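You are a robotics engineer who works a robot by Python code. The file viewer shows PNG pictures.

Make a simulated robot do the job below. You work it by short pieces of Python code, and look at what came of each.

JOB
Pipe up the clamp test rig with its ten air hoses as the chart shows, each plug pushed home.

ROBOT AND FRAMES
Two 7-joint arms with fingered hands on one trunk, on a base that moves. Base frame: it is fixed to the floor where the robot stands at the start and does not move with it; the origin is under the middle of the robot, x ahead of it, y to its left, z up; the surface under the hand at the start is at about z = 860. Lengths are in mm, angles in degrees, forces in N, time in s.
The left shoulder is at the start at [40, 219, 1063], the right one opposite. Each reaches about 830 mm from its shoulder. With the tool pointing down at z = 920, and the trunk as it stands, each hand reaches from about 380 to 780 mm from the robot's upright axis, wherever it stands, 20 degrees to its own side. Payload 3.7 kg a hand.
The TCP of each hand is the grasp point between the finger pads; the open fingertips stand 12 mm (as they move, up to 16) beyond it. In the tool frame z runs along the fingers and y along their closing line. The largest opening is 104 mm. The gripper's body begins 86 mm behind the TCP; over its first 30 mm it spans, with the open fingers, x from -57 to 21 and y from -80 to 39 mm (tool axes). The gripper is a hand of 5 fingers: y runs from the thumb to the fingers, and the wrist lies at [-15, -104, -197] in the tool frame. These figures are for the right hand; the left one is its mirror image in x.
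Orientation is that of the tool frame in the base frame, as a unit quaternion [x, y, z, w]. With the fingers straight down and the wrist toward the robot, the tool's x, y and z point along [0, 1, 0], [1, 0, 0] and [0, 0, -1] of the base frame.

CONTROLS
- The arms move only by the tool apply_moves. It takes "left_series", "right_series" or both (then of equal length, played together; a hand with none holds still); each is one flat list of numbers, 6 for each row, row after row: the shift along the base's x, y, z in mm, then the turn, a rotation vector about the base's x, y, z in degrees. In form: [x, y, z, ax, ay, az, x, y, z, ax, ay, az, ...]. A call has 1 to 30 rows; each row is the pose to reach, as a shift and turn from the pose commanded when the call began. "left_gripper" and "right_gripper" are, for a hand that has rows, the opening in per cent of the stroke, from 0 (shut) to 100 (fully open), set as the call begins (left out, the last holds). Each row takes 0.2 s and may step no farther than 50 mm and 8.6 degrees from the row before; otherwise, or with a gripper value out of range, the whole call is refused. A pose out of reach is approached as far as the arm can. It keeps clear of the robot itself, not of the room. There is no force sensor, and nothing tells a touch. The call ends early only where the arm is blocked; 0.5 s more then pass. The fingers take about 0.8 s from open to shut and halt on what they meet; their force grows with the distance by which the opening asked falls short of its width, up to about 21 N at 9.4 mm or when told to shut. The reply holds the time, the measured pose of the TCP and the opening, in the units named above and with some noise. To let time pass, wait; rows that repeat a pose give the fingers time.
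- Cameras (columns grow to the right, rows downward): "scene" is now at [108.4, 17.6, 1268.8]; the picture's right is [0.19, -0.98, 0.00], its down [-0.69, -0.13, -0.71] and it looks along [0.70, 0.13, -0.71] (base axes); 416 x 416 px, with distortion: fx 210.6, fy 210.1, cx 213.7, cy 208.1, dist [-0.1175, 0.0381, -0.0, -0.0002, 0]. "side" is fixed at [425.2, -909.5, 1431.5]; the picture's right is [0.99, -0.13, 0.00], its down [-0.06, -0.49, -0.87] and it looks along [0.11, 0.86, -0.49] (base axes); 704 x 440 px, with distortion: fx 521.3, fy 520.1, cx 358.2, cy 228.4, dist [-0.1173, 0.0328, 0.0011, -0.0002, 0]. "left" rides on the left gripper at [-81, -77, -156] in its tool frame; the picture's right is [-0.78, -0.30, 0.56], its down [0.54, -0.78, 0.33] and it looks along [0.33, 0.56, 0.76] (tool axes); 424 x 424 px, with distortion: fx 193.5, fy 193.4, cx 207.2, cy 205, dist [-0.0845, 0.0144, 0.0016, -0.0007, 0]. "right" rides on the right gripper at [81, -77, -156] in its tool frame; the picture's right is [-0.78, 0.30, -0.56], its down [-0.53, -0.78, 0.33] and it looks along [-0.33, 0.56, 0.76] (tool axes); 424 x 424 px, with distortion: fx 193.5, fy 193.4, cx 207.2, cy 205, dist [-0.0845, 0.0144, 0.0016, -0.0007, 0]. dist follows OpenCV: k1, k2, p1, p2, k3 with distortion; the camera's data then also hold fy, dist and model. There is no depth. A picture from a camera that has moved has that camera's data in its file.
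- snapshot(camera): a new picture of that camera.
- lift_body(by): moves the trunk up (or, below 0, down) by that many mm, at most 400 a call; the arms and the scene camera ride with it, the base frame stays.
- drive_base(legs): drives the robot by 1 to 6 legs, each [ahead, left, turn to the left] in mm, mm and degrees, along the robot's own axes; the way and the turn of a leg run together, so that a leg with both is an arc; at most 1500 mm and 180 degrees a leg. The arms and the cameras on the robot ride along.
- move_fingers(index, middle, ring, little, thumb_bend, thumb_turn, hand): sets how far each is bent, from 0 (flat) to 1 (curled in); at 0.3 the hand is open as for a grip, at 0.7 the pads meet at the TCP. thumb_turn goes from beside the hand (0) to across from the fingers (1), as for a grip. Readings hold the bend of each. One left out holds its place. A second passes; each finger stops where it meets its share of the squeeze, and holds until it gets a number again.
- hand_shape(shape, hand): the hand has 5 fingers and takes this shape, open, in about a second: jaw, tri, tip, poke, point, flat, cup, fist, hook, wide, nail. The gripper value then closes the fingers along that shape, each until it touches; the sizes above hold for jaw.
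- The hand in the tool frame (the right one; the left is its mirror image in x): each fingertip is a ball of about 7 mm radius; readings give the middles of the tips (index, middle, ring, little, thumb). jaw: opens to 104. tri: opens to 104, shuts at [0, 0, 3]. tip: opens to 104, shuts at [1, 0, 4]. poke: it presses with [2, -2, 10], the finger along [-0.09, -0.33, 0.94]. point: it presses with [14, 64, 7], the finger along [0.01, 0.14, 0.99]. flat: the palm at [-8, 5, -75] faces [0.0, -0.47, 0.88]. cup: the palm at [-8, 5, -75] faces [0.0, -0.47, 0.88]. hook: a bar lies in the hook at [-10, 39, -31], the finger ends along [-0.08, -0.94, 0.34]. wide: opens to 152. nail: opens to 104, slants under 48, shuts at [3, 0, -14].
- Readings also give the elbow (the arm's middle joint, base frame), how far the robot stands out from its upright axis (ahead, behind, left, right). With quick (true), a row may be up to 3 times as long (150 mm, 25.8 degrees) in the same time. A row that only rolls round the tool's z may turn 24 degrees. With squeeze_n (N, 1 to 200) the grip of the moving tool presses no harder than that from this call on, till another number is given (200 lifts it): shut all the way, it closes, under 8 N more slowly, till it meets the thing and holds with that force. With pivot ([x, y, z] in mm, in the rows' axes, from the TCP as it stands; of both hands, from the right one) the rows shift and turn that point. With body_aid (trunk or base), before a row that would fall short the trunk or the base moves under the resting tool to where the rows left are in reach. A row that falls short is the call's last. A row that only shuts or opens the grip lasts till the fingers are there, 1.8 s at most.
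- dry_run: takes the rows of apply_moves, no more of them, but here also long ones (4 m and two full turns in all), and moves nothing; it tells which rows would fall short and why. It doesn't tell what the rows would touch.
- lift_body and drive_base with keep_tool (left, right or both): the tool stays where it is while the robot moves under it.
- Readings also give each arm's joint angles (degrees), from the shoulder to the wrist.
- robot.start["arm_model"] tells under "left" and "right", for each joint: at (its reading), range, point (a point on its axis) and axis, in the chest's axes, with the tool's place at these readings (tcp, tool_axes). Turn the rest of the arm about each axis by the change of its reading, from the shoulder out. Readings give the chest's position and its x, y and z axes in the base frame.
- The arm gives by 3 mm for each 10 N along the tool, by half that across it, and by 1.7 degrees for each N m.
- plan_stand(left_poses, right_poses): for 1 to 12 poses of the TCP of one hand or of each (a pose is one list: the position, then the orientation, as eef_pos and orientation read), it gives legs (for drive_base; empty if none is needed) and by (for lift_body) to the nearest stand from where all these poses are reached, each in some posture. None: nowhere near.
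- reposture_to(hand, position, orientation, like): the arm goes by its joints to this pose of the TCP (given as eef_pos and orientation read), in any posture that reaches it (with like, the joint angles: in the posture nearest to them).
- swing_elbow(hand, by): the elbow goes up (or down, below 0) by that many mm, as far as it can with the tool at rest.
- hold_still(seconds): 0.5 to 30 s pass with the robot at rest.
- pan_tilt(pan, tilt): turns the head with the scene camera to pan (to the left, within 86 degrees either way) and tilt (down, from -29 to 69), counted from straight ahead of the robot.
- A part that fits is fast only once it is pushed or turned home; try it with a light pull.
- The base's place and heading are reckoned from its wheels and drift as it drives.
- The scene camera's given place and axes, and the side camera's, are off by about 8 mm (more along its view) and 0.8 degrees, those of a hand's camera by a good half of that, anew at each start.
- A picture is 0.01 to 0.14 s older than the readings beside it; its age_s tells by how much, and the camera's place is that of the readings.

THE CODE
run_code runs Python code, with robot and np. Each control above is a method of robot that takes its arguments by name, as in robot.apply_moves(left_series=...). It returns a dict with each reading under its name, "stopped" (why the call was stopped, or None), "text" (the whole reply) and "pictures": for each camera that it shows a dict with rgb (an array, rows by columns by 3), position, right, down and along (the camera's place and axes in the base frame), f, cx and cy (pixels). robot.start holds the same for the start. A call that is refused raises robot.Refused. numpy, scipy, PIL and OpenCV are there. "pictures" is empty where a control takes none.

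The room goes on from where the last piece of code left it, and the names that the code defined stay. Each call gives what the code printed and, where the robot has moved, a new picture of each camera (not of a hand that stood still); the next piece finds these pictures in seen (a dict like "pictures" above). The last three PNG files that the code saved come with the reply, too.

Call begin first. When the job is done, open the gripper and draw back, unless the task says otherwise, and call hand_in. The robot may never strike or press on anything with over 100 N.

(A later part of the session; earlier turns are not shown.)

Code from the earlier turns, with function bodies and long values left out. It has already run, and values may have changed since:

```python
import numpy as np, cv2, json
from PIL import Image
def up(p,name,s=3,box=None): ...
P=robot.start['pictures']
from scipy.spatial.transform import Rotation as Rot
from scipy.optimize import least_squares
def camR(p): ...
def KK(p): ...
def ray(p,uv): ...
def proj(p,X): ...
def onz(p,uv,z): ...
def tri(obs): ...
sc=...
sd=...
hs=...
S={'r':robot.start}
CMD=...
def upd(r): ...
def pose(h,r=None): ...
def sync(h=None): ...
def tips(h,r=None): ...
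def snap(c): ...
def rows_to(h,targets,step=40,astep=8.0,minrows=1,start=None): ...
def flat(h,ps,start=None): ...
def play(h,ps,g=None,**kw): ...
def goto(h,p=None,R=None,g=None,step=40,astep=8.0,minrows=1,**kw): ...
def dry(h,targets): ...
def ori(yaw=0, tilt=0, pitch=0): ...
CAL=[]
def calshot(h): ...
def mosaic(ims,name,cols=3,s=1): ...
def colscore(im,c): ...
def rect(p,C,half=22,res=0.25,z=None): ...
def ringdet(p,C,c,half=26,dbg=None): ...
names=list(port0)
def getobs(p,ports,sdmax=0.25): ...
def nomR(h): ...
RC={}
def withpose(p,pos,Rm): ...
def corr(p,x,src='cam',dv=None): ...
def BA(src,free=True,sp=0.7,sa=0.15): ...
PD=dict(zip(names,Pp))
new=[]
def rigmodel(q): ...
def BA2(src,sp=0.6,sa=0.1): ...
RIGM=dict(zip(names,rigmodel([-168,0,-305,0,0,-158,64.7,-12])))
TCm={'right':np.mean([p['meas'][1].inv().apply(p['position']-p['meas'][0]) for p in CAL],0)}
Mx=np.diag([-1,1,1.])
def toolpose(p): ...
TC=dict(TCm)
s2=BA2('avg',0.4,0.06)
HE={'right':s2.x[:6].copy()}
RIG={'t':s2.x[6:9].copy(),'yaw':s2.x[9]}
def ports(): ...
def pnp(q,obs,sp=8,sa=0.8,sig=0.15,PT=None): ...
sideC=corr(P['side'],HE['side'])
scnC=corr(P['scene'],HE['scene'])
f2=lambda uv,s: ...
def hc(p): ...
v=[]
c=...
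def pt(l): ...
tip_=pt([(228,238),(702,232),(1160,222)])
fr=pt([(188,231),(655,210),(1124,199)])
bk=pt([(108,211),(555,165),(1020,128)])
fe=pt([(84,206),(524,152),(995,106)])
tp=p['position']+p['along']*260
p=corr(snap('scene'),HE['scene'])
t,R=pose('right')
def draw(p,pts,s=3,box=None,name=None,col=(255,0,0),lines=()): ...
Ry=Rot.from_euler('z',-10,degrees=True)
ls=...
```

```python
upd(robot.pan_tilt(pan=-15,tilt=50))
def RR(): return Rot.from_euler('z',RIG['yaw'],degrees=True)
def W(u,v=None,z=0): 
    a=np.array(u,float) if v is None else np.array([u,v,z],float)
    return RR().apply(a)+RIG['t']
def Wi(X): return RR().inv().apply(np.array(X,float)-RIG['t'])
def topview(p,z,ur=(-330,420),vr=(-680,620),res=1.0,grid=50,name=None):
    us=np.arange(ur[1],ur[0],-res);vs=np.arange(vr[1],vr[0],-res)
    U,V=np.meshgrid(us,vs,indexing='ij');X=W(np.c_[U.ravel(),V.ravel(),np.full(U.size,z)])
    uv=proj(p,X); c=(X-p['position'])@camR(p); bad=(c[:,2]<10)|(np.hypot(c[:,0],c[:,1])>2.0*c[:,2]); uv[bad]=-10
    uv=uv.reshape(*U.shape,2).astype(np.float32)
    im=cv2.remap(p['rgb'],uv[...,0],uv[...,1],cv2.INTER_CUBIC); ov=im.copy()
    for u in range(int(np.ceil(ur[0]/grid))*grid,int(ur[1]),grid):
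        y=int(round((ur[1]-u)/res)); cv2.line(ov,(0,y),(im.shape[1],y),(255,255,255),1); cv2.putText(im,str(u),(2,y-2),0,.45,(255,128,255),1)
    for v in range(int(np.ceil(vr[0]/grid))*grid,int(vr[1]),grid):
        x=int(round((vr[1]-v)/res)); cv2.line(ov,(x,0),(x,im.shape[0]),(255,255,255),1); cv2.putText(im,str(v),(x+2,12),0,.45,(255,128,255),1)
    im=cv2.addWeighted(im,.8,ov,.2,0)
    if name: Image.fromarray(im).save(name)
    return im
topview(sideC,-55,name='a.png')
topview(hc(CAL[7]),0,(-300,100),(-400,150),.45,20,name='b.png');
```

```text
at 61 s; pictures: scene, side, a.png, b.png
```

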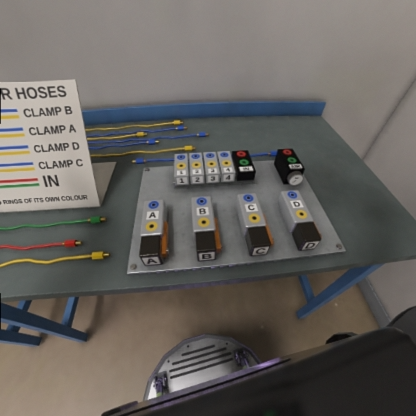

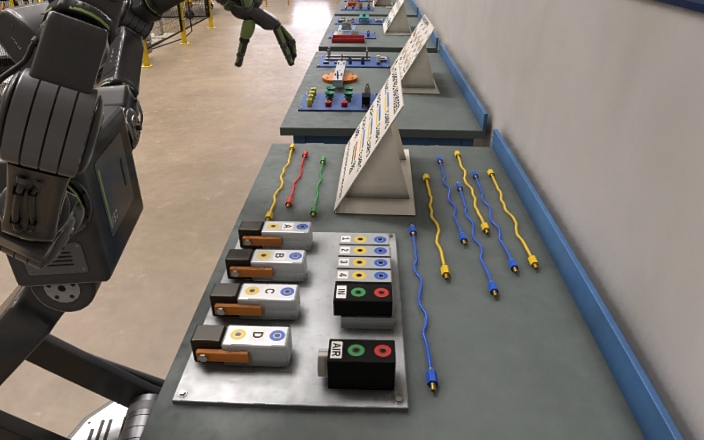

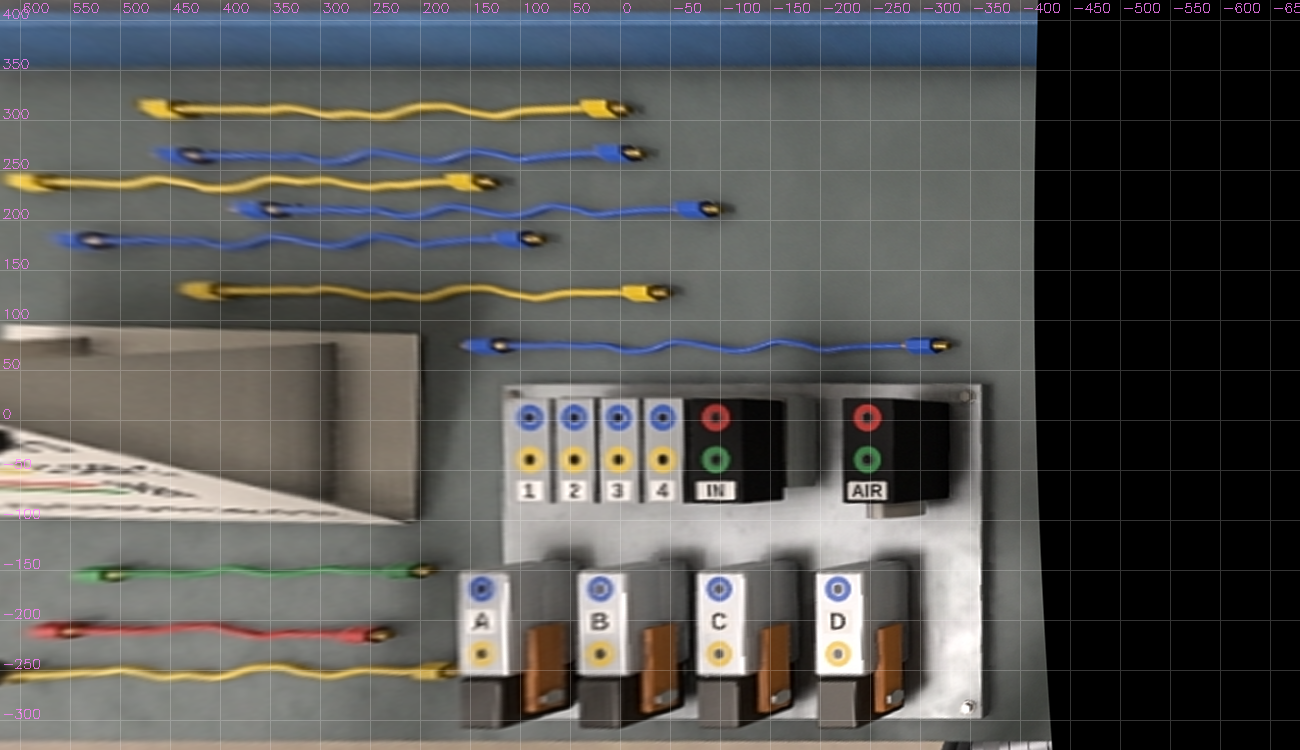

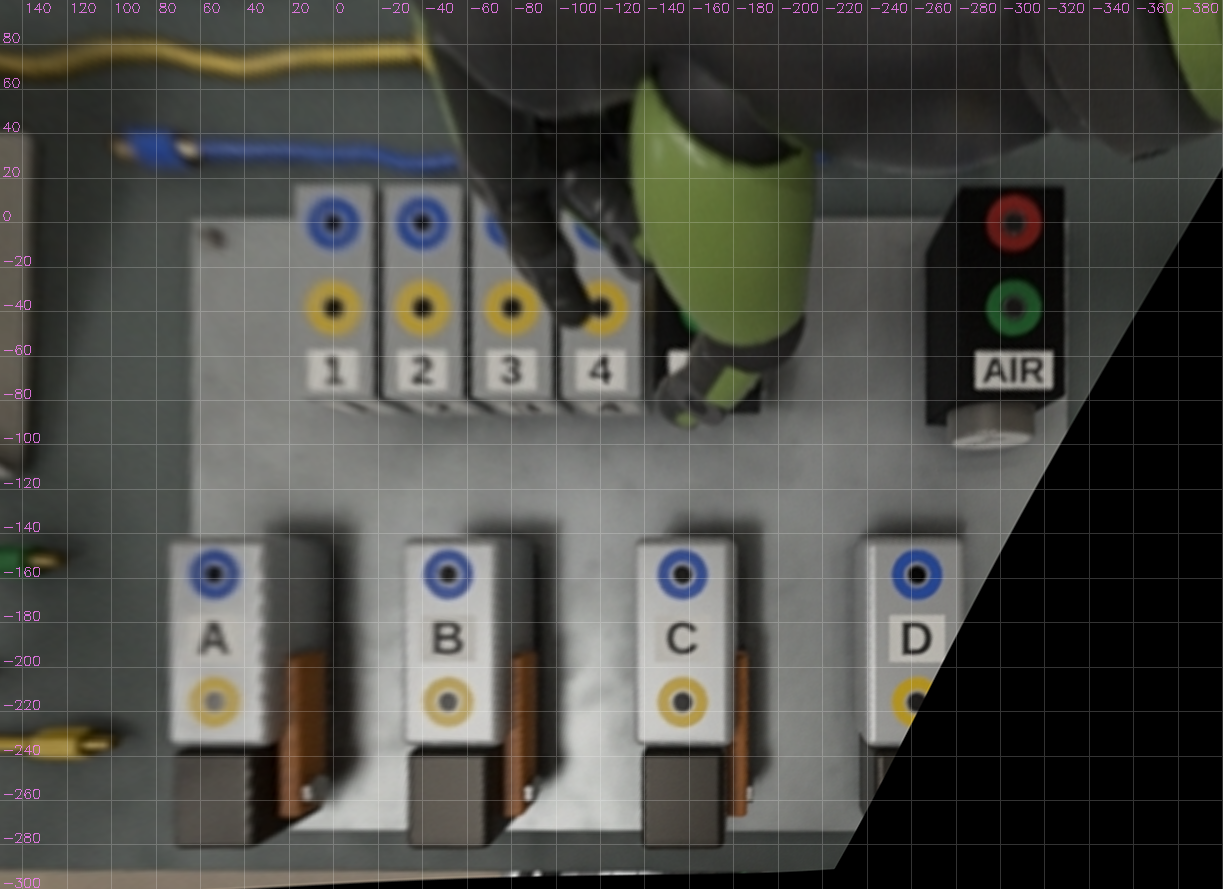

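```python
goto('right',(450,-430,1120),ori(-8,10))
upd(robot.hand_shape(shape='tip',hand='left'))
CALR=CAL; CAL=[]
views=[((400,100,1150),ori(-8,-10)),((440,0,1020),ori(-8,-30)),((520,-40,1000),ori(-8,-40)),((380,-20,1000),ori(-30,-30)),((440,-60,1010),ori(-50,-15)),((420,40,1020),ori(15,-15)),((480,-10,1030),ori(-8,0)),((380,30,1010),ori(-8,-45))]
for i,(p,R) in enumerate(views):
    t=dry('left',[(p,R)])['text']
    if 'every row' not in t: print(p,t[:200]); continue
    goto('left',p,R,g=30 if i==0 else None)
    c=calshot('left'); CAL.append(c); c['obs']=getobs(c,ports()); print(len(c['obs']),S['r']['left_elbow'])
mosaic(CAL,'a.png')
TC['left']=TCm['left']=np.mean([p['meas'][1].inv().apply(p['position']-p['meas'][0]) for p in CAL],0)
RC['left']=Rot.from_matrix(np.mean([p['meas'][1].inv().as_matrix()@camR(p) for p in CAL],0)).as_matrix()
for p in CAL: p['avg']=toolpose(p)
s3=BA2('avg',0.4,0.06); print(TC)
CALL=CAL
```

```text
11 [133.7, 402.0, 1309.7]
14 [234.6, 384.6, 1255.2]
(520, -40, 1000) left hand would fall short: row 1 (row 1: joint 1, 2 at its end (1 is at the shoulder); short by 12.0 mm and 1.0 degrees; another posture of the arm reaches the last pose; with body_aid the robot look
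8 [246.9, 400.7, 1227.9]
(440, -60, 1010) left hand would fall short: row 1 (row 1: joint 1, 2 at its end (1 is at the shoulder); short by 36.0 mm and 12.0 degrees; another posture of the arm reaches the last pose; with body_aid the robot loo
(420, 40, 1020) left hand would fall short: row 1 (row 1: joint 2 at its end (1 is at the shoulder); short by 4.0 mm and 3.0 degrees; another posture of the arm reaches the last pose; with body_aid the robot looks fo
(480, -10, 1030) left hand would fall short: row 1 (row 1: joint 2 at its end (1 is at the shoulder); short by 63.0 mm and 22.0 degrees; another posture of the arm reaches the last pose; with body_aid the robot looks 
5 [193.6, 463.2, 1198.2]
avg cost 7 rms px 0.028 he [ 1.01 -0.34  1.51 -0.24  0.04  0.24] rig [590.01 -68.34 918.08  -8.64] [-178.45   -8.75 -320.12   11.98   -6.94 -158.3    65.    -11.81]
[0.2  0.13 0.18 0.02 0.03 0.02]
{'right': array([  80.7 ,  -77.35, -156.72]), 'left': array([ -81.64,  -78.19, -156.48])}
at 75 s; pictures: scene, right, left, side, a.png
```

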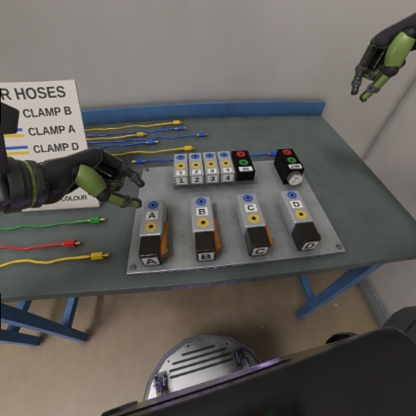

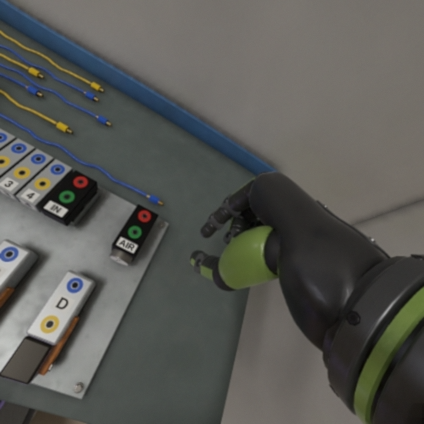

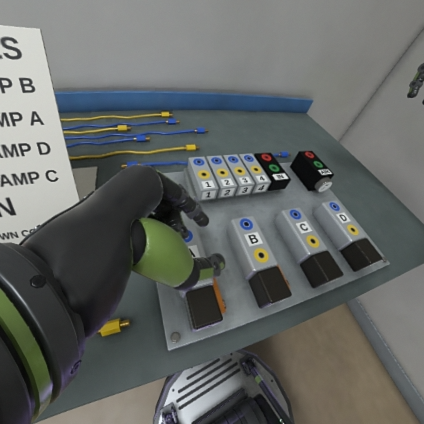

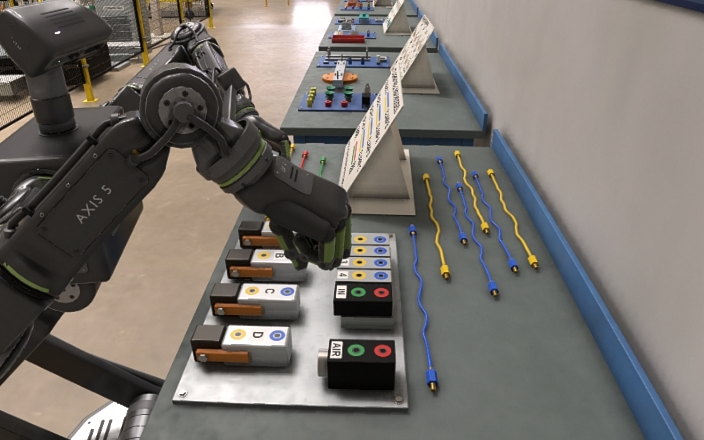

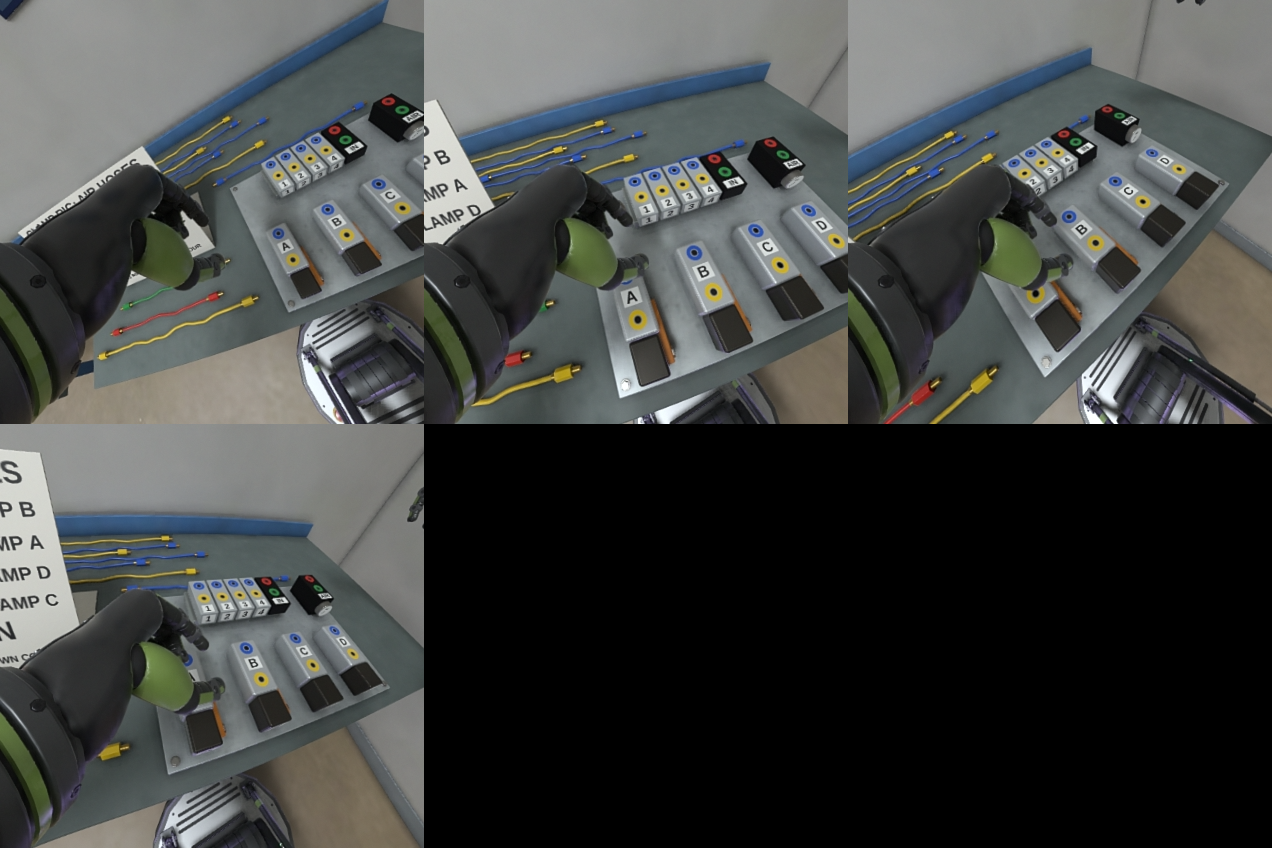

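```python
AM=robot.start['arm_model']
def rotm(a,t):
    K=np.array([[0,-a[2],a[1]],[a[2],0,-a[0]],[-a[1],a[0],0]]);return np.eye(3)+np.sin(t)*K+(1-np.cos(t))*K@K
AMn={h:dict(at=np.array(m['at']),rng=np.array(m['range']),pt=np.array(m['point']),ax=np.array([np.array(a)/np.linalg.norm(a) for a in m['axis']]),tcp=np.array(m['tcp']),R=Rot.from_matrix(np.array(m['tool_axes']).T).as_matrix()) for h,m in AM.items()}
def fk(h,q):
    m=AMn[h];R=np.eye(3);t=np.zeros(3);pts=[];axs=[]
    for i in range(7):
        pts.append(R@m['pt'][i]+t);axs.append(R@m['ax'][i])
        Ri=rotm(m['ax'][i],np.radians(q[i]-m['at'][i])); t=t+R@(m['pt'][i]-Ri@m['pt'][i]); R=R@Ri
    return R@m['tcp']+t,R@m['R'],np.array(pts),np.array(axs)
def chest(r=None):
    r=r or S['r']; return np.array(r['chest position'],float),np.array(r['chest axes'],float).T
def chest_at(x,y,hd,z=1065): return np.array([x,y,z],float),Rot.from_euler('z',hd,degrees=True).as_matrix()
def ik(h,p,R,q0,ch=None,margin=4,it=60):
    c,C=ch or chest(); p=C.T@(np.array(p,float)-c); Rt=C.T@R.as_matrix(); q=np.array(q0,float); lo,hi=AMn[h]['rng'].T; lo=lo+margin;hi=hi-margin
    q=np.clip(q,lo,hi)
    for k in range(it):
        t,Rm,pts,axs=fk(h,q); e=np.r_[p-t,200*Rot.from_matrix(Rt@Rm.T).as_rotvec()]
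        if np.linalg.norm(e)<0.3: break
        J=np.vstack([np.cross(axs,t-pts).T,200*axs.T])
        for _ in range(2):
            dq=J.T@np.linalg.solve(J@J.T+100*np.eye(6),e)
            blk=((q<=lo+1e-6)&(dq<0))|((q>=hi-1e-6)&(dq>0))
            if not blk.any(): break
            J[:,blk]=0
        dq=np.degrees(dq); dq*=min(1,20/max(1e-9,np.abs(dq).max())); q=np.clip(q+dq,lo,hi)
    return q,np.linalg.norm(e),pts@C.T+c
for h in('left','right'):
    t,Rm,pts,_=fk(h,S['r'][h+'_joint angles']); c,C=chest(); print(h,S['r'][h+'_joint angles'],C@t+c-pose(h)[0],pts[3]@C.T+c,S['r'][h+'_elbow'])
print(fk('left',AMn['right']['at'])[:2]); print(fk('right',AMn['right']['at'])[:2])
for c in CALR: print(c['state']['right_joint angles'])
QN=np.array([100,60,-80,100,70,-60,60.])
def wori(yaw=0,tilt=0,pitch=0): return ori(RIG['yaw']+yaw,tilt,pitch)
poses={'1b':(W(0,0,15),wori(20,45)),'Ay':(W(-218,65,5),wori(0,45)),'Dy':(W(-218,-265,5),wori(0,45)),'AIRr':(W(0,-305,15),wori(0,45)),'stage':(W(150,-400,-54),wori(0,-45)),'stage2':(W(150,-200,-54),wori(0,-45)),'Y3':(W(311,18,-54),wori(0,-20)),'B1':(W(181,105,-54),wori(0,-10)),'G':(W(-151,210,-54),wori(0,-30))}
for (u,v) in [(-590,-20),(-500,-20),(-500,100),(-500,200),(-450,100),(-450,0),(-450,-100)]:
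    b=W(u,v); ch=chest_at(b[0],b[1],RIG['yaw'])
    print((u,v),{k:round(ik('right',p,R,QN,ch)[1]) for k,(p,R) in poses.items()})
print(Wi([0,0,0]))
```

```text
left [-46.7, 126.5, 59.2, 135.7, 73.0, -29.0, 106.5] [-1.16 -1.1   1.35] [ 194.23  461.47 1199.48] [193.6, 463.2, 1198.2]
right [124.4, 75.8, -83.9, 91.1, 92.0, -91.7, 27.9] [-0.93 -1.88  1.26] [ 118.71 -524.04 1123.03] [119.6, -521.0, 1124.5]
(array([491.29, 113.62,  76.98]), array([[-0.,  1., -0.],
       [ 1.,  0., -0.],
       [-0., -0., -1.]]))
(array([ 491.4, -115.5,   76.8]), array([[ 0.,  1., -0.],
       [ 1., -0.,  0.],
       [ 0., -0., -1.]]))
[117.3, 45.3, -91.1, 107.3, 78.9, -88.8, 68.9]
[103.7, 52.8, -86.6, 107.0, 76.7, -65.1, 75.4]
[93.5, 55.4, -84.3, 106.1, 75.9, -44.7, 81.5]
[88.8, 72.5, -78.4, 101.1, 99.4, -45.3, 49.9]
[87.9, 94.3, -75.5, 131.6, 95.0, -43.6, 63.1]
[93.0, 58.5, -80.0, 141.4, 56.1, -61.4, 116.9]
[97.1, 59.1, -79.6, 116.9, 100.2, -56.5, 45.0]
[94.1, 59.3, -74.7, 95.1, 112.9, -71.6, 3.5]
[104.8, 66.7, -81.4, 123.5, 70.5, -85.6, 92.8]
[94.0, 70.5, -76.2, 81.9, 100.4, -62.7, 28.6]
[84.8, 71.3, -72.9, 66.0, 122.8, -59.1, 10.0]
[98.4, 59.1, -86.8, 61.1, 95.3, -61.9, 14.0]
[103.9, 53.7, -96.5, 76.5, 66.1, -71.2, 29.3]
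[107.5, 81.8, -85.6, 104.9, 85.6, -74.1, 35.7]
[104.1, 101.9, -88.1, 112.1, 113.6, -57.0, 29.3]
(-590, -20) {'1b': 0, 'Ay': 0, 'Dy': 0, 'AIRr': 0, 'stage': 0, 'stage2': 8, 'Y3': 181, 'B1': 131, 'G': 134}
(-500, -20) {'1b': 0, 'Ay': 32, 'Dy': 16, 'AIRr': 0, 'stage': 0, 'stage2': 0, 'Y3': 113, 'B1': 39, 'G': 90}
(-500, 100) {'1b': 0, 'Ay': 74, 'Dy': 0, 'AIRr': 0, 'stage': 0, 'stage2': 0, 'Y3': 72, 'B1': 0, 'G': 14}
(-500, 200) {'1b': 0, 'Ay': 63, 'Dy': 0, 'AIRr': 0, 'stage': 0, 'stage2': 0, 'Y3': 57, 'B1': 0, 'G': 0}
(-450, 100) {'1b': 0, 'Ay': 108, 'Dy': 0, 'AIRr': 0, 'stage': 0, 'stage2': 0, 'Y3': 33, 'B1': 0, 'G': 27}
(-450, 0) {'1b': 0, 'Ay': 68, 'Dy': 23, 'AIRr': 0, 'stage': 0, 'stage2': 0, 'Y3': 68, 'B1': 1, 'G': 86}
(-450, -100) {'1b': 0, 'Ay': 0, 'Dy': 79, 'AIRr': 0, 'stage': 0, 'stage2': 0, 'Y3': 91, 'B1': 86, 'G': 164}
[-591.81  -21.69 -916.63]
at 75 s; pictures: none, as the robot has not moved
```

```python
print(dry('left',[((360,60,1150),ori(-8,-30)),((360,200,1380),ori(0,-30,20))])['text'][:300])
goto('left',(360,60,1150),ori(-8,-30)); goto('left',(360,200,1380),ori(0,-30,20))
print(S['r']['left_joint angles'])
q,e,pts=ik('left',(360,200,1380),ori(0,-30,20),[110,70,-70,100,90,-70,50]); print(q,e,pts[3])
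def repost(h,p,R,like):
    r=upd(robot.reposture_to(hand=h,position=[float(a) for a in p],orientation=[float(a) for a in R.as_quat()],like=[float(a) for a in like]))
    CMD[h]=[np.array(p,float),R]; pp,RR_=pose(h)
    print('reposture',h,pp-p,np.degrees((RR_*R.inv()).magnitude()).round(1),r[h+'_joint angles'])
    if np.linalg.norm(pp-p)>6: sync(h)
    return r
repost('left',np.array((360,200,1380.)),ori(0,-30,20),q);
```

```text
every row is in reach
left fingertips at the last pose, as now bent (base frame): [[382.0, 198.0, 1386.0], [343.0, 231.0, 1414.0], [340.0, 249.0, 1412.0], [339.0, 263.0, 1411.0], [338.0, 198.0, 1371.0]]
[-12.9, 128.1, 78.3, 86.2, 119.7, -78.8, 50.8]
[138.08  49.18 -58.25  86.72  99.37 -97.18  57.38] 0.002211924455294879 [ 178.86  446.04 1238.31]
Traceback (most recent call last):
  File "code17", line 12, in <module>
    repost('left',np.array((360,200,1380.)),ori(0,-30,20),q);
    ~~~~~~^^^^^^^^^^^^^^^^^^^^^^^^^^^^^^^^^^^^^^^^^^^^^^^^^^
  File "code17", line 7, in repost
    r=upd(robot.reposture_to(hand=h,position=[float(a) for a in p],orientation=[float(a) for a in R.as_quat()],like=[float(a) for a in like]))
          ~~~~~~~~~~~~~~~~~~^^^^^^^^^^^^^^^^^^^^^^^^^^^^^^^^^^^^^^^^^^^^^^^^^^^^^^^^^^^^^^^^^^^^^^^^^^^^^^^^^^^^^^^^^^^^^^^^^^^^^^^^^^^^^^^^^
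Refused: it found no way there; nothing moved
at 79 s; pictures: scene, left, side
```

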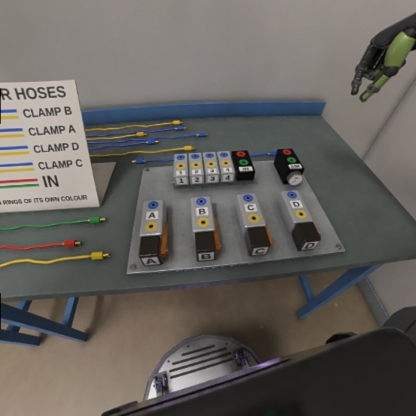

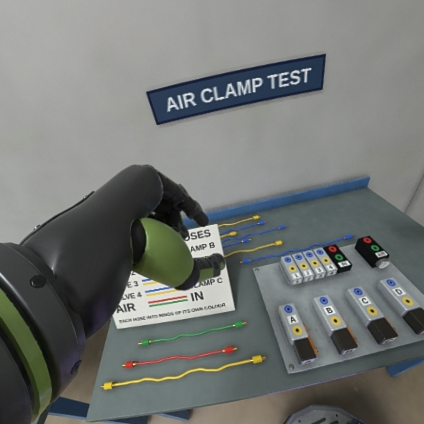

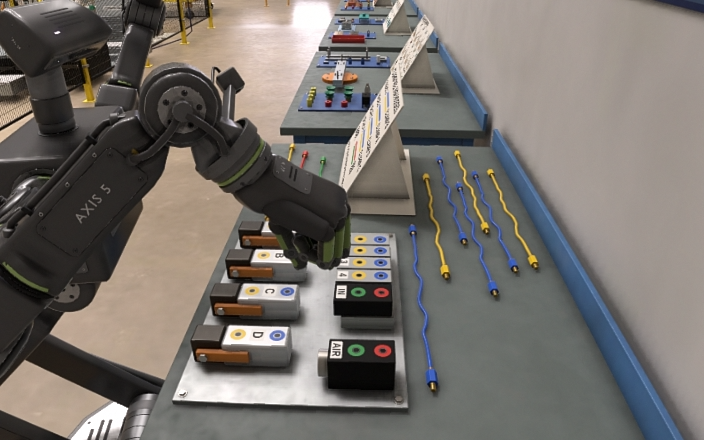

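```python
c,C=chest()
qa=np.array([110,90,-70,100,100,-70,40.])
t,Rm,pts,_=fk('left',qa); pT=C@t+c; RT=Rot.from_matrix(C@Rm); print(pT,RT.apply([0,0,1]),pts@C.T+c)
print(dry('left',[(pT,RT)])['text'][:300])
```

```text
[ 444.75  423.45 1141.36] [ 0.34 -0.5  -0.8 ] [[  39.8   148.9  1066.9 ]
 [  39.76  217.4  1066.99]
 [  39.72  312.54 1067.17]
 [  55.05  534.52 1080.41]
 [ 128.31  537.87 1141.95]
 [ 278.45  503.08 1268.06]
 [ 324.22  491.05 1239.95]]
every row is in reach
left fingertips at the last pose, as now bent (base frame): [[467.0, 428.0, 1144.0], [423.0, 453.0, 1174.0], [415.0, 469.0, 1171.0], [410.0, 482.0, 1169.0], [423.0, 415.0, 1135.0]]
at 79 s; pictures: scene, side
```

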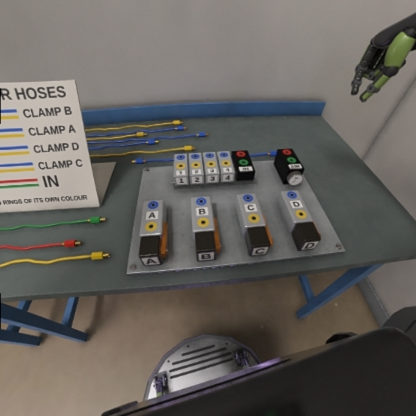

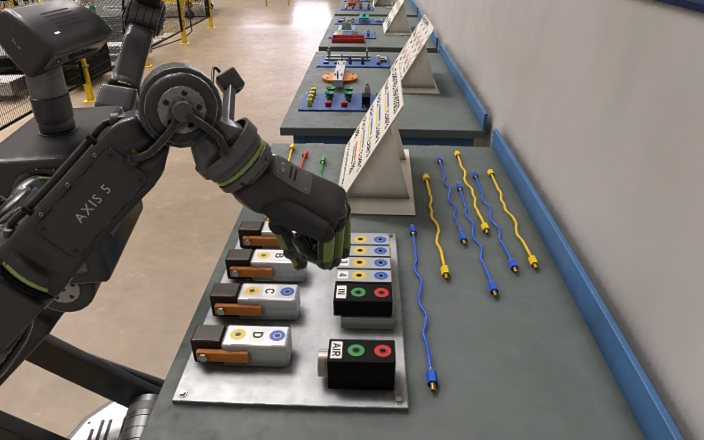

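```python
qa=np.array([120,88,-60,100,100,-70,40.])
t,Rm,pts,_=fk('left',qa); pT=C@t+c; RT=Rot.from_matrix(C@Rm); print(pT,RT.apply([0,0,1]))
t=dry('left',[(pT,RT)])['text']; print(t[:100])
if 'every row' in t:
    goto('left',pT,RT); print(S['r']['left_joint angles'])
    repost('left',pT,RT,qa)
```

```text
[ 401.02  408.74 1278.86] [ 0.58 -0.51 -0.64]
every row is in reach
left fingertips at the last pose, as now bent (base frame): [[421.0, 412.0, 12
[-10.1, 92.3, 69.0, 100.3, 101.5, -68.6, 40.3]
reposture left [-0.02  0.56  0.34] 0.4 [-47.4, 93.0, 108.0, 99.0, 100.4, -70.5, 40.2]
at 85 s; pictures: scene, left, side
```

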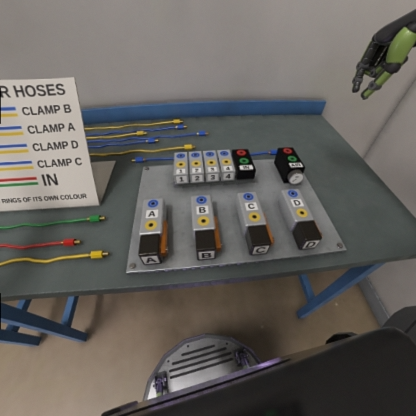

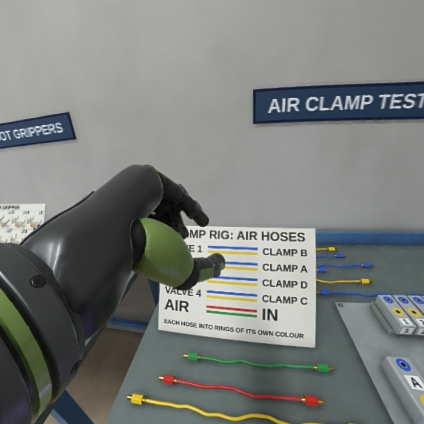

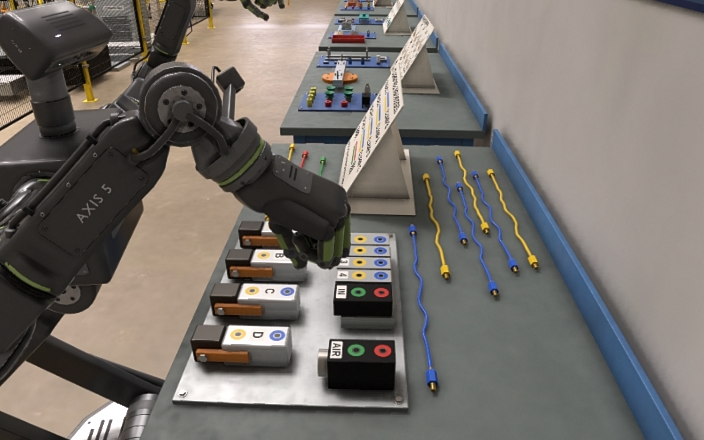

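```python
for qa in ([120,72,-62,100,100,-70,40.],[110,65,-50,100,100,-70,40.],[90,70,-30,100,100,-70,40.]):
    t,Rm,pts,_=fk('left',qa); pT=C@t+c; RT=Rot.from_matrix(C@Rm); print(pT,RT.apply([0,0,1]))
    try:
        repost('left',pT,RT,qa)
        if S['r']['left_joint angles'][0]>50: break
    except robot.Refused as e: print(e)
```

```text
[ 439.76  285.97 1284.48] [ 0.43 -0.53 -0.73]
reposture left [ 0.74 -0.67 -0.38] 0.2 [-59.0, 108.9, 117.7, 99.2, 99.9, -70.6, 40.2]
[ 441.21  232.72 1291.99] [ 0.36 -0.6  -0.72]
it found no way there; nothing moved
[ 444.1   289.26 1275.28] [ 0.38 -0.67 -0.63]
reposture left [1.4  0.04 1.02] 0.1 [88.7, 67.7, -26.5, 99.7, 97.9, -72.4, 40.7]
at 97 s; pictures: scene, left, side
```

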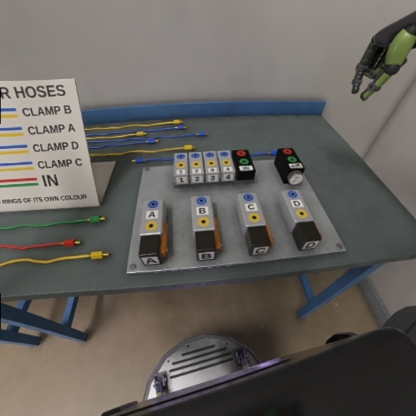

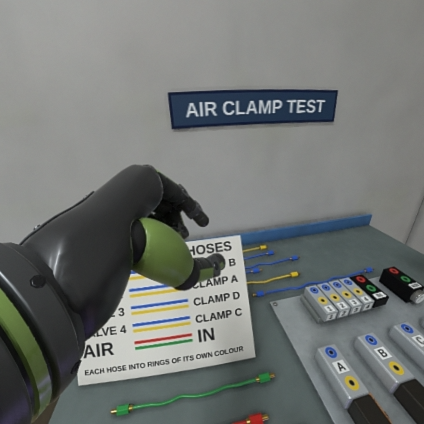

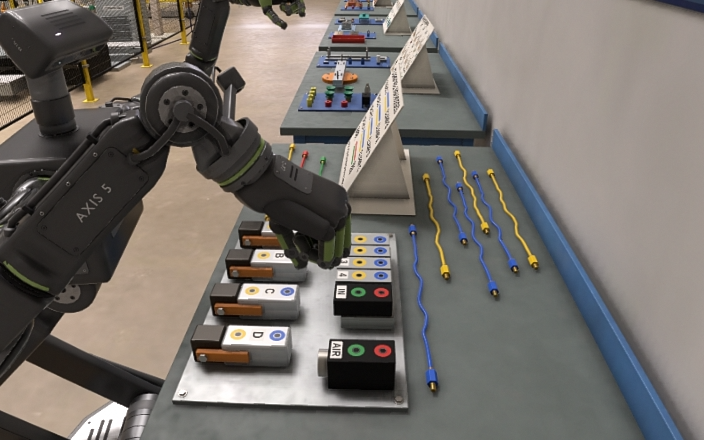

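```python
goto('left',(400,80,1150),ori(-8,-25))
views=[((520,-40,1010),ori(-8,-40)),((440,-60,1010),ori(-45,-15)),((420,30,1020),ori(15,-15)),((480,-30,1030),ori(-8,0)),((480,-130,1020),ori(-20,-35)),((400,-100,1020),ori(-20,-35))]
for i,(p,R) in enumerate(views):
    t=dry('left',[(p,R)])['text']
    if 'every row' not in t: print(p,t[:200]); continue
    goto('left',p,R)
    c=calshot('left'); CALL.append(c); c['obs']=getobs(c,ports()); print(len(c['obs']),S['r']['left_joint angles'])
goto('left',(380,100,1120),ori(-8,-25))
TC['left']=TCm['left']=np.mean([p['meas'][1].inv().apply(p['position']-p['meas'][0]) for p in CALL],0)
RC['left']=Rot.from_matrix(np.mean([p['meas'][1].inv().as_matrix()@camR(p) for p in CALL],0)).as_matrix()
for p in CALL: p['avg']=toolpose(p)
def BA3(views,sp=0.4,sa=0.06):
    n=len(views); M=np.array([RIGM[k] for k in names])
    def f(x):
        Pp=Rot.from_euler('z',x[15],degrees=True).apply(M)+x[12:15]; res=[]
        for i,p in enumerate(views):
            q=corr(p,x[:6] if p['hand']=='right' else x[6:12],'avg',x[16+6*i:22+6*i]); ks=list(p['obs'])
            res.append(((proj(q,Pp[[names.index(k) for k in ks]])-np.array([p['obs'][k] for k in ks]))/0.08).ravel())
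        res.append((x[16:].reshape(-1,6)/([sp]*3+[sa]*3)).ravel()); res.append(x[:12]/([4,4,4,.5,.5,.5]*2))
        return np.concatenate(res)
    s=least_squares(f,np.r_[np.zeros(12),RIG['t'],RIG['yaw'],np.zeros(6*n)],loss='soft_l1',f_scale=2)
    print(round(s.cost),s.x[:6],s.x[6:12],s.x[12:16]); print(np.sqrt((s.x[16:].reshape(-1,6)**2).mean(0)))
    return s
s4=BA3(CALR+CALL)
HE['right']=s4.x[:6].copy();HE['left']=s4.x[6:12].copy();RIG['t']=s4.x[12:15].copy();RIG['yaw']=s4.x[15]
```

```text
14 [80.0, 28.0, -59.7, 100.7, 67.8, -67.1, 74.3]
10 [89.8, 21.2, -64.2, 99.3, 84.7, -77.0, 37.7]
15 [103.0, 28.0, -72.4, 120.9, 72.1, -102.6, 107.9]
15 [105.3, 14.5, -76.6, 96.3, 70.9, -94.9, 71.5]
9 [87.8, 15.4, -66.3, 94.6, 72.1, -67.1, 70.9]
8 [87.6, 22.7, -65.2, 115.2, 70.4, -72.0, 84.7]
118 [ 0.1  -2.36  0.35 -0.11  0.2  -0.5 ] [ 1.26  1.15  1.97 -0.27  0.18  0.32] [588.02 -68.34 916.85  -8.79]
[0.36 0.33 0.33 0.03 0.03 0.04]
at 114 s; pictures: scene, left, side
```

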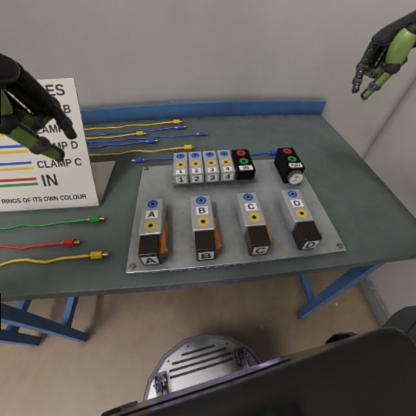

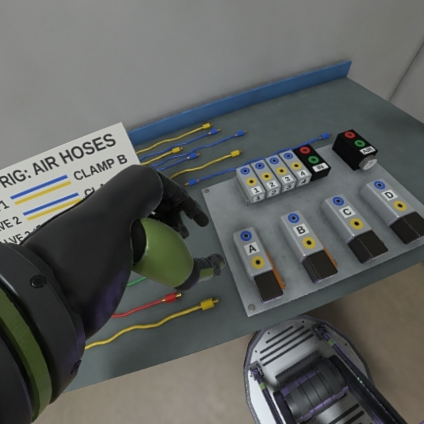

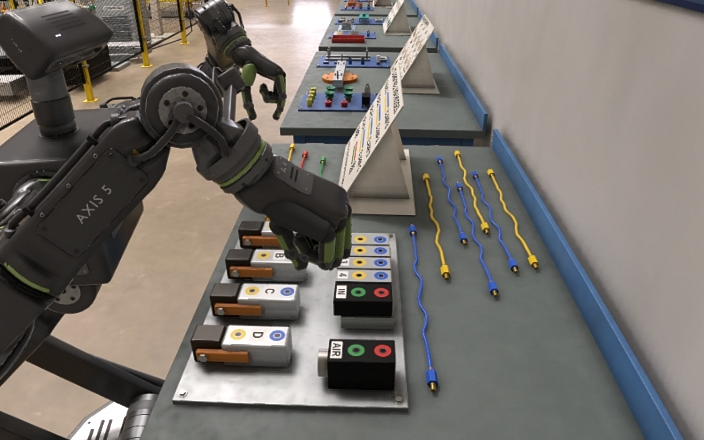

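```python
from scipy.spatial import ConvexHull
def unit(a): a=np.array(a,float); return a/np.linalg.norm(a)
def frame(a):
    a=unit(a); e1=np.cross([0,0,1.],a) if abs(a[2])<.9 else np.cross(a,np.cross([1.,0,0],a)); e1=unit(e1); return e1,np.cross(a,e1)
def cyl(C,a,s0,s1,r,n=12,roll=0):
    e1,e2=frame(a); t=roll+np.arange(n)*2*np.pi/n; ring=r*(np.cos(t)[:,None]*e1+np.sin(t)[:,None]*e2)
    return np.r_[C+unit(a)*s0+ring,C+unit(a)*s1+ring]
def hull(p,X): u=proj(p,X); return u[ConvexHull(u).vertices]
def sdf(poly,px):
    e=np.roll(poly,-1,0)-poly; n=np.c_[e[:,1],-e[:,0]]; n/=np.linalg.norm(n,axis=1)[:,None]+1e-9
    return ((px[:,None,:]-poly[None])*n[None]).sum(2).max(1)
def chroma(im,c):
    im=im.astype(np.float32);R,G,B=im[...,0],im[...,1],im[...,2]
    return {'b':B-(R+G)/2,'y':np.minimum((R+G)/2-B,(R-B)),'r':R-np.maximum(G,B),'g':G-np.maximum(R,B)}[c]
PL=dict(r=9.0,L=24.)
def fit_table(views,c,C0,a0,free=False,show=None,zc=None):
    C0=np.array(C0,float); y0=np.arctan2(a0[1],a0[0]); x=np.r_[C0,y0,PL['r'],PL['L'],0.]
    if zc is not None: x[2]=zc
    for it,(blur,band) in enumerate([(3,9),(1.5,5),(.6,3.5),(.6,3.5)]):
        D=[]; a=np.array([np.cos(x[3]),np.sin(x[3]),0])
        for p in views:
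            poly=hull(p,cyl(x[:3],a,-12,12,9)); lo=np.maximum(poly.min(0)-band-2,0).astype(int); hi=np.minimum(poly.max(0)+band+2,np.array(p['rgb'].shape[1::-1])-1).astype(int)
            yy,xx=np.mgrid[lo[1]:hi[1]+1,lo[0]:hi[0]+1]; px=np.c_[xx.ravel(),yy.ravel()].astype(float)
            s=chroma(p['rgb'],c)[yy,xx].ravel(); d=sdf(poly,px)
            fg=np.percentile(s[d<1],60 if it>1 else 85); bg=np.percentile(s[d>1],30)
            al=np.clip((s-bg)/(fg-bg+1e-6),0,1); keep=d<band
            if it>0:
                keep&=sdf(hull(p,cyl(x[:3],a,12,25,4.5)),px)>1; keep&=sdf(hull(p,cyl(x[:3],a,-45,-12,4.5)),px)>1
            D.append((p,px[keep],al[keep]))
        idx=[0,1,3]+([2,4,5] if free and it>1 else [])
        def f(z):
            y=x.copy(); y[idx]=z; a=np.array([np.cos(y[3]),np.sin(y[3]),0]); X=cyl(y[:3],a,-y[5]/2,y[5]/2,y[4],6,y[6])
            return np.concatenate([1/(1+np.exp(np.clip(sdf(hull(p,X),px)/(blur*.6),-30,30)))-al for p,px,al in D]+[[(y[3]-y0)*(3 if it<2 else .3)]])
        s=least_squares(f,x[idx],x_scale=[1,1,.05]+[1]*(len(idx)-3),diff_step=None,loss='soft_l1',f_scale=.3); x[idx]=s.x
    a=np.array([np.cos(x[3]),np.sin(x[3]),0]); e=np.sqrt(np.mean(s.fun**2))
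    if show: mosaic([plugdraw(p,x[:3],a) for p in views],show,min(3,len(views)))
    return x[:3].copy(),a,e,x
def plugdraw(p,C,a,half=30,s=8,pts=()):
    u=proj(p,C)[0]; ls=[]
    for X in (cyl(C,a,-12,12,PL['r']*.95,12),cyl(C,a,12,24,4),cyl(C,a,-18,-12,3.7)):
        v=ConvexHull(proj(p,X)).vertices; ls.append(X[np.r_[v,v[0]]])
    return draw(p,pts,s,(int(u[0])-half,int(u[1])-half,int(u[0])+half,int(u[1])+half),lines=ls,col=(255,0,255))
def ringcam(p,sp=0.5,sa=0.08):
    q=hc(p); o=getobs(q,ports())
    if len(o)>=2:
        x,e=pnp(q,o,sp,sa,0.08); q=corr(q,x); q['fit']=(len(o),x,e)
    return q
vs=[ringcam(c) for c in CALR[-6:-1]]
C_,a_,e,x=fit_table(vs,'b',(615,-377,862),(-.15,-1,0),True,'a.png'); print(Wi(C_),a_,e,x)
```

```text
[  74.58 -299.75  -57.13] [-0.16 -0.99  0.  ] 0.0868446500816929 [ 615.91 -375.97  859.72   -1.73    8.65   22.73    0.  ]
at 114 s; pictures: a.png
```

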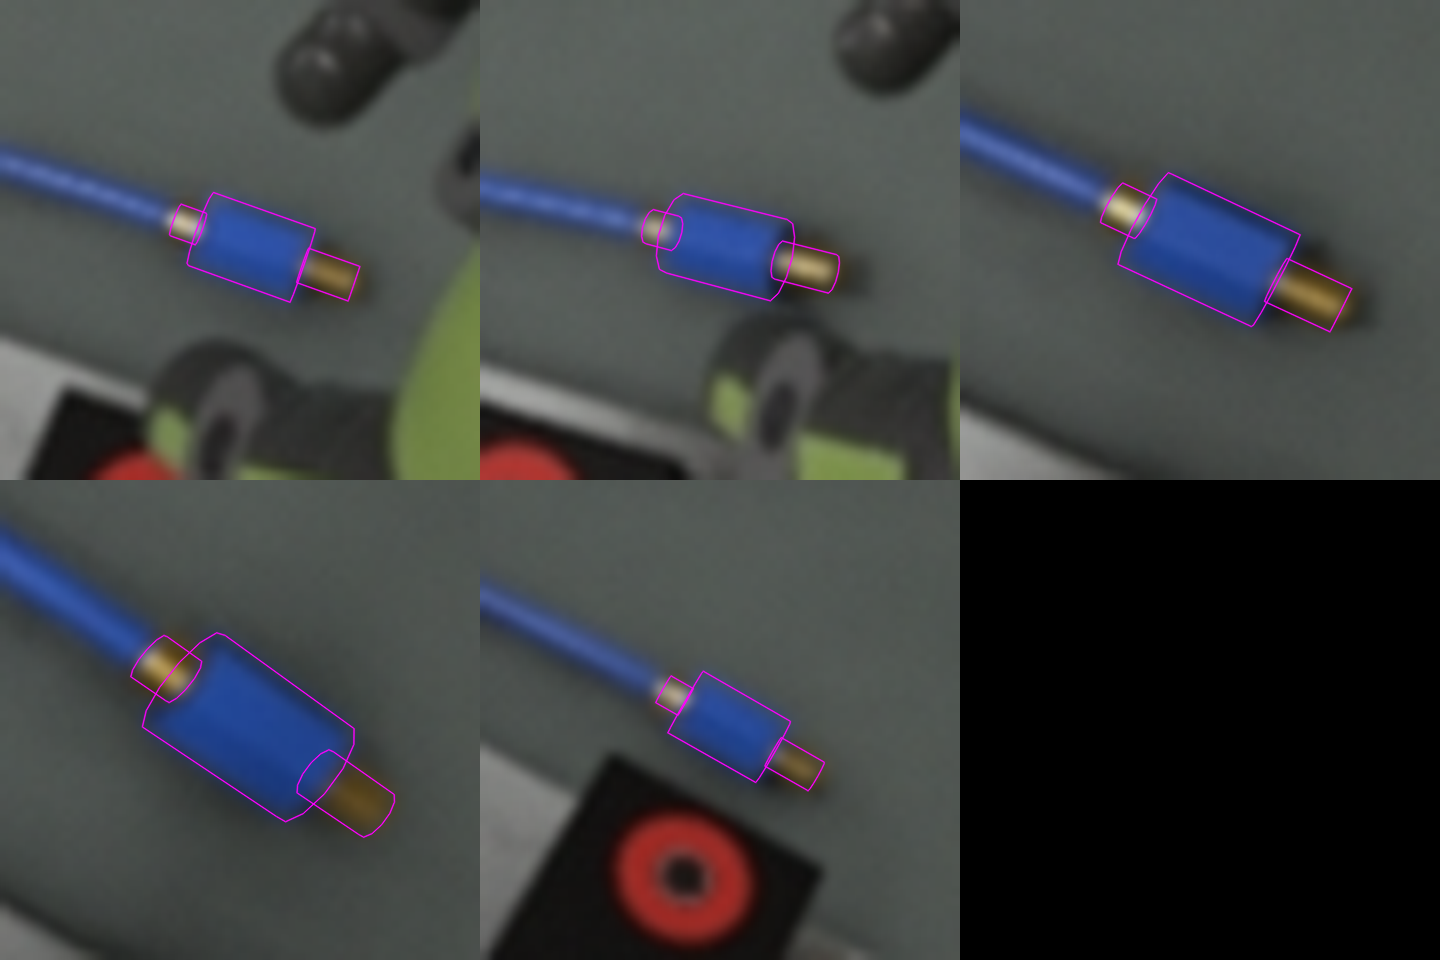

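```python
PL=dict(r=8.65,L=23.)
ZPL=-57.0
PIN=np.array([0,0,3.5])
def pick_ori(h,a,th,pitch=0):
    ya=np.degrees(np.arctan2(a[1],a[0]))
    return ori(ya+90,-th,pitch) if h=='right' else ori(ya-90,th,pitch)
def shot(h):
    r0=S['r']; p=snap(h); p['hand']=h; p['meas']=pose(h,r0); p['cmd']=(CMD[h][0].copy(),CMD[h][1]); p['tips']=tips(h); p['avg']=toolpose(p)
    return p
def tool_from_cam(q):
    h=q['hand']; x=HE[h]; Rc=camR(q)@Rot.from_rotvec(np.radians(x[3:])).as_matrix().T
    R=Rot.from_matrix(Rc@RC[h].T); return q['position']-Rc@x[:3]-R.apply(TC[h]),R
Cp,ap=C_,a_
Rp=pick_ori('right',ap,28,-3)
goto('right',Cp+[0,0,150],Rp,g=28); print(S['r']['right_joint angles'])
goto('right',Cp-Rp.apply(PIN)+[0,0,35],Rp,step=25)
p=shot('right'); q=ringcam(p); print(q.get('fit'))
C1,a1,e,x=fit_table([q],'b',Cp,ap); print(C1-Cp,a1,e, p['avg'][0]-CMD['right'][0])
t,R=tool_from_cam(q)
Image.fromarray(plugdraw(q,C1,a1,60,7,t+R.apply(p['tips']))).save('a.png'); print(p['tips'])
```

```text
[111.6, 41.5, -100.9, 73.1, 63.4, -85.2, 28.8]
(2, array([ 0.36,  0.34,  0.01, -0.02,  0.03, -0.  ]), np.float64(0.018731706227397105))
[0.22 0.46 0.  ] [-0.12 -0.99  0.  ] 0.09408190909008972 [-0.5  -0.4  -2.27]
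[[  0.   21.2   4. ]
 [ -9.3  -3.9 -46.8]
 [-25.4  -7.1 -55.5]
 [-36.7  -8.3 -60.4]
 [  0.2 -23.5   3.4]]
at 118 s; pictures: scene, right, side, a.png
```

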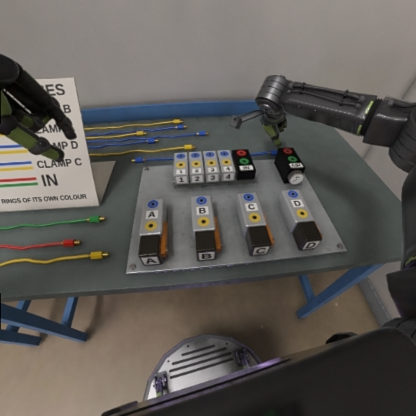

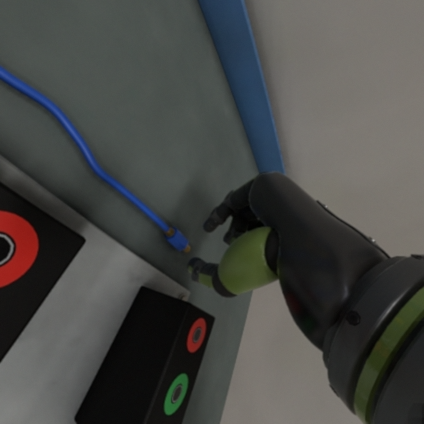

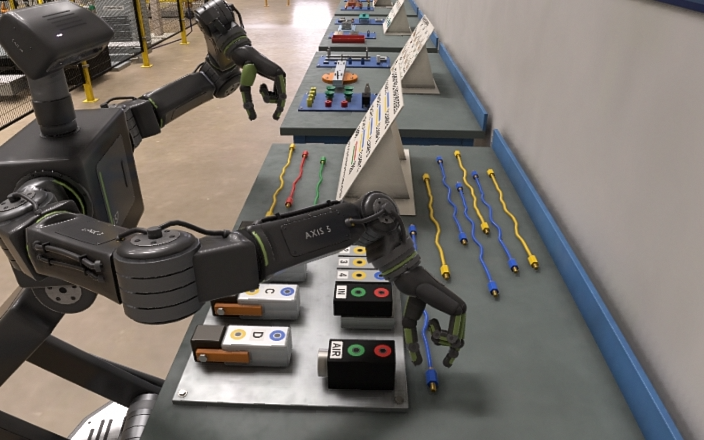

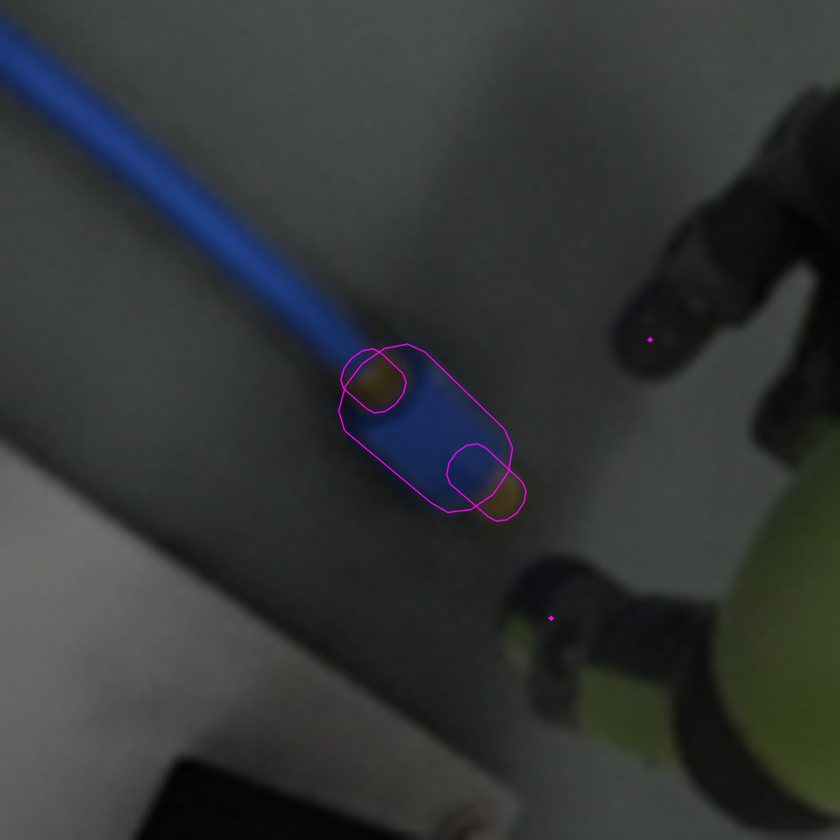

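```python
def est(h):
    p=shot(h); return p['avg'],p
def servo(h,pt,R=None,tol=0.8,n=3,maxc=5,g=None,minrows=1,step=20,verbose=False):
    pt=np.array(pt,float); R=R or CMD[h][1]; off=S.get('off',{}).get(h,np.zeros(3))
    for i in range(n):
        goto(h,pt+off,R,step=step,g=g if i==0 else None,minrows=minrows)
        if not S['ok']: return None
        (t,Rm),p=est(h); e=pt-t
        if verbose: print('  servo',i,e,off)
        if np.linalg.norm(e)<tol: break
        if i<n-1: off=np.clip(off+e*.9,-maxc,maxc)
    S.setdefault('off',{})[h]=off
    return p
Rp=pick_ori('right',ap,28,-1)
tg=Cp-Rp.apply(PIN)
p=servo('right',tg+[0,0,8],Rp,verbose=True,g=26)
for dz in (3,1,0):
    goto('right',tg+S['off']['right']+[0,0,dz]); (t,R),p=est('right'); print(dz,t-tg,p['tips'][[0,4]].tolist())
a=plugdraw(hc(p),Cp,ap,50,7)
r=goto('right',g=0,minrows=2); (t,R),p=est('right'); print(r['right_opening'],t-tg,p['tips'][[0,4]].tolist())
mosaic([a,plugdraw(hc(p),Cp,ap,50,7)],'a.png',2)
```

```text
servo 0 [0.67 2.3  1.35] [0. 0. 0.]
  servo 1 [ 1.06 -0.46 -0.29] [0.6  2.07 1.21]
  servo 2 [-0.2  -0.08 -0.52] [1.56 1.65 0.95]
3 [0.15 1.1  3.54] [[0.0, 21.2, 4.0], [0.2, -21.3, 3.1]]
1 [0.63 0.37 1.66] [[0.0, 21.2, 4.0], [0.2, -21.3, 3.1]]
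0 [0.68 0.33 1.59] [[0.0, 21.2, 4.0], [0.2, -21.3, 3.1]]
7.1 [0.64 0.42 2.06] [[1.5, 8.6, 4.2], [-0.1, -11.7, 2.3]]
at 123 s; pictures: scene, right, side, a.png
```

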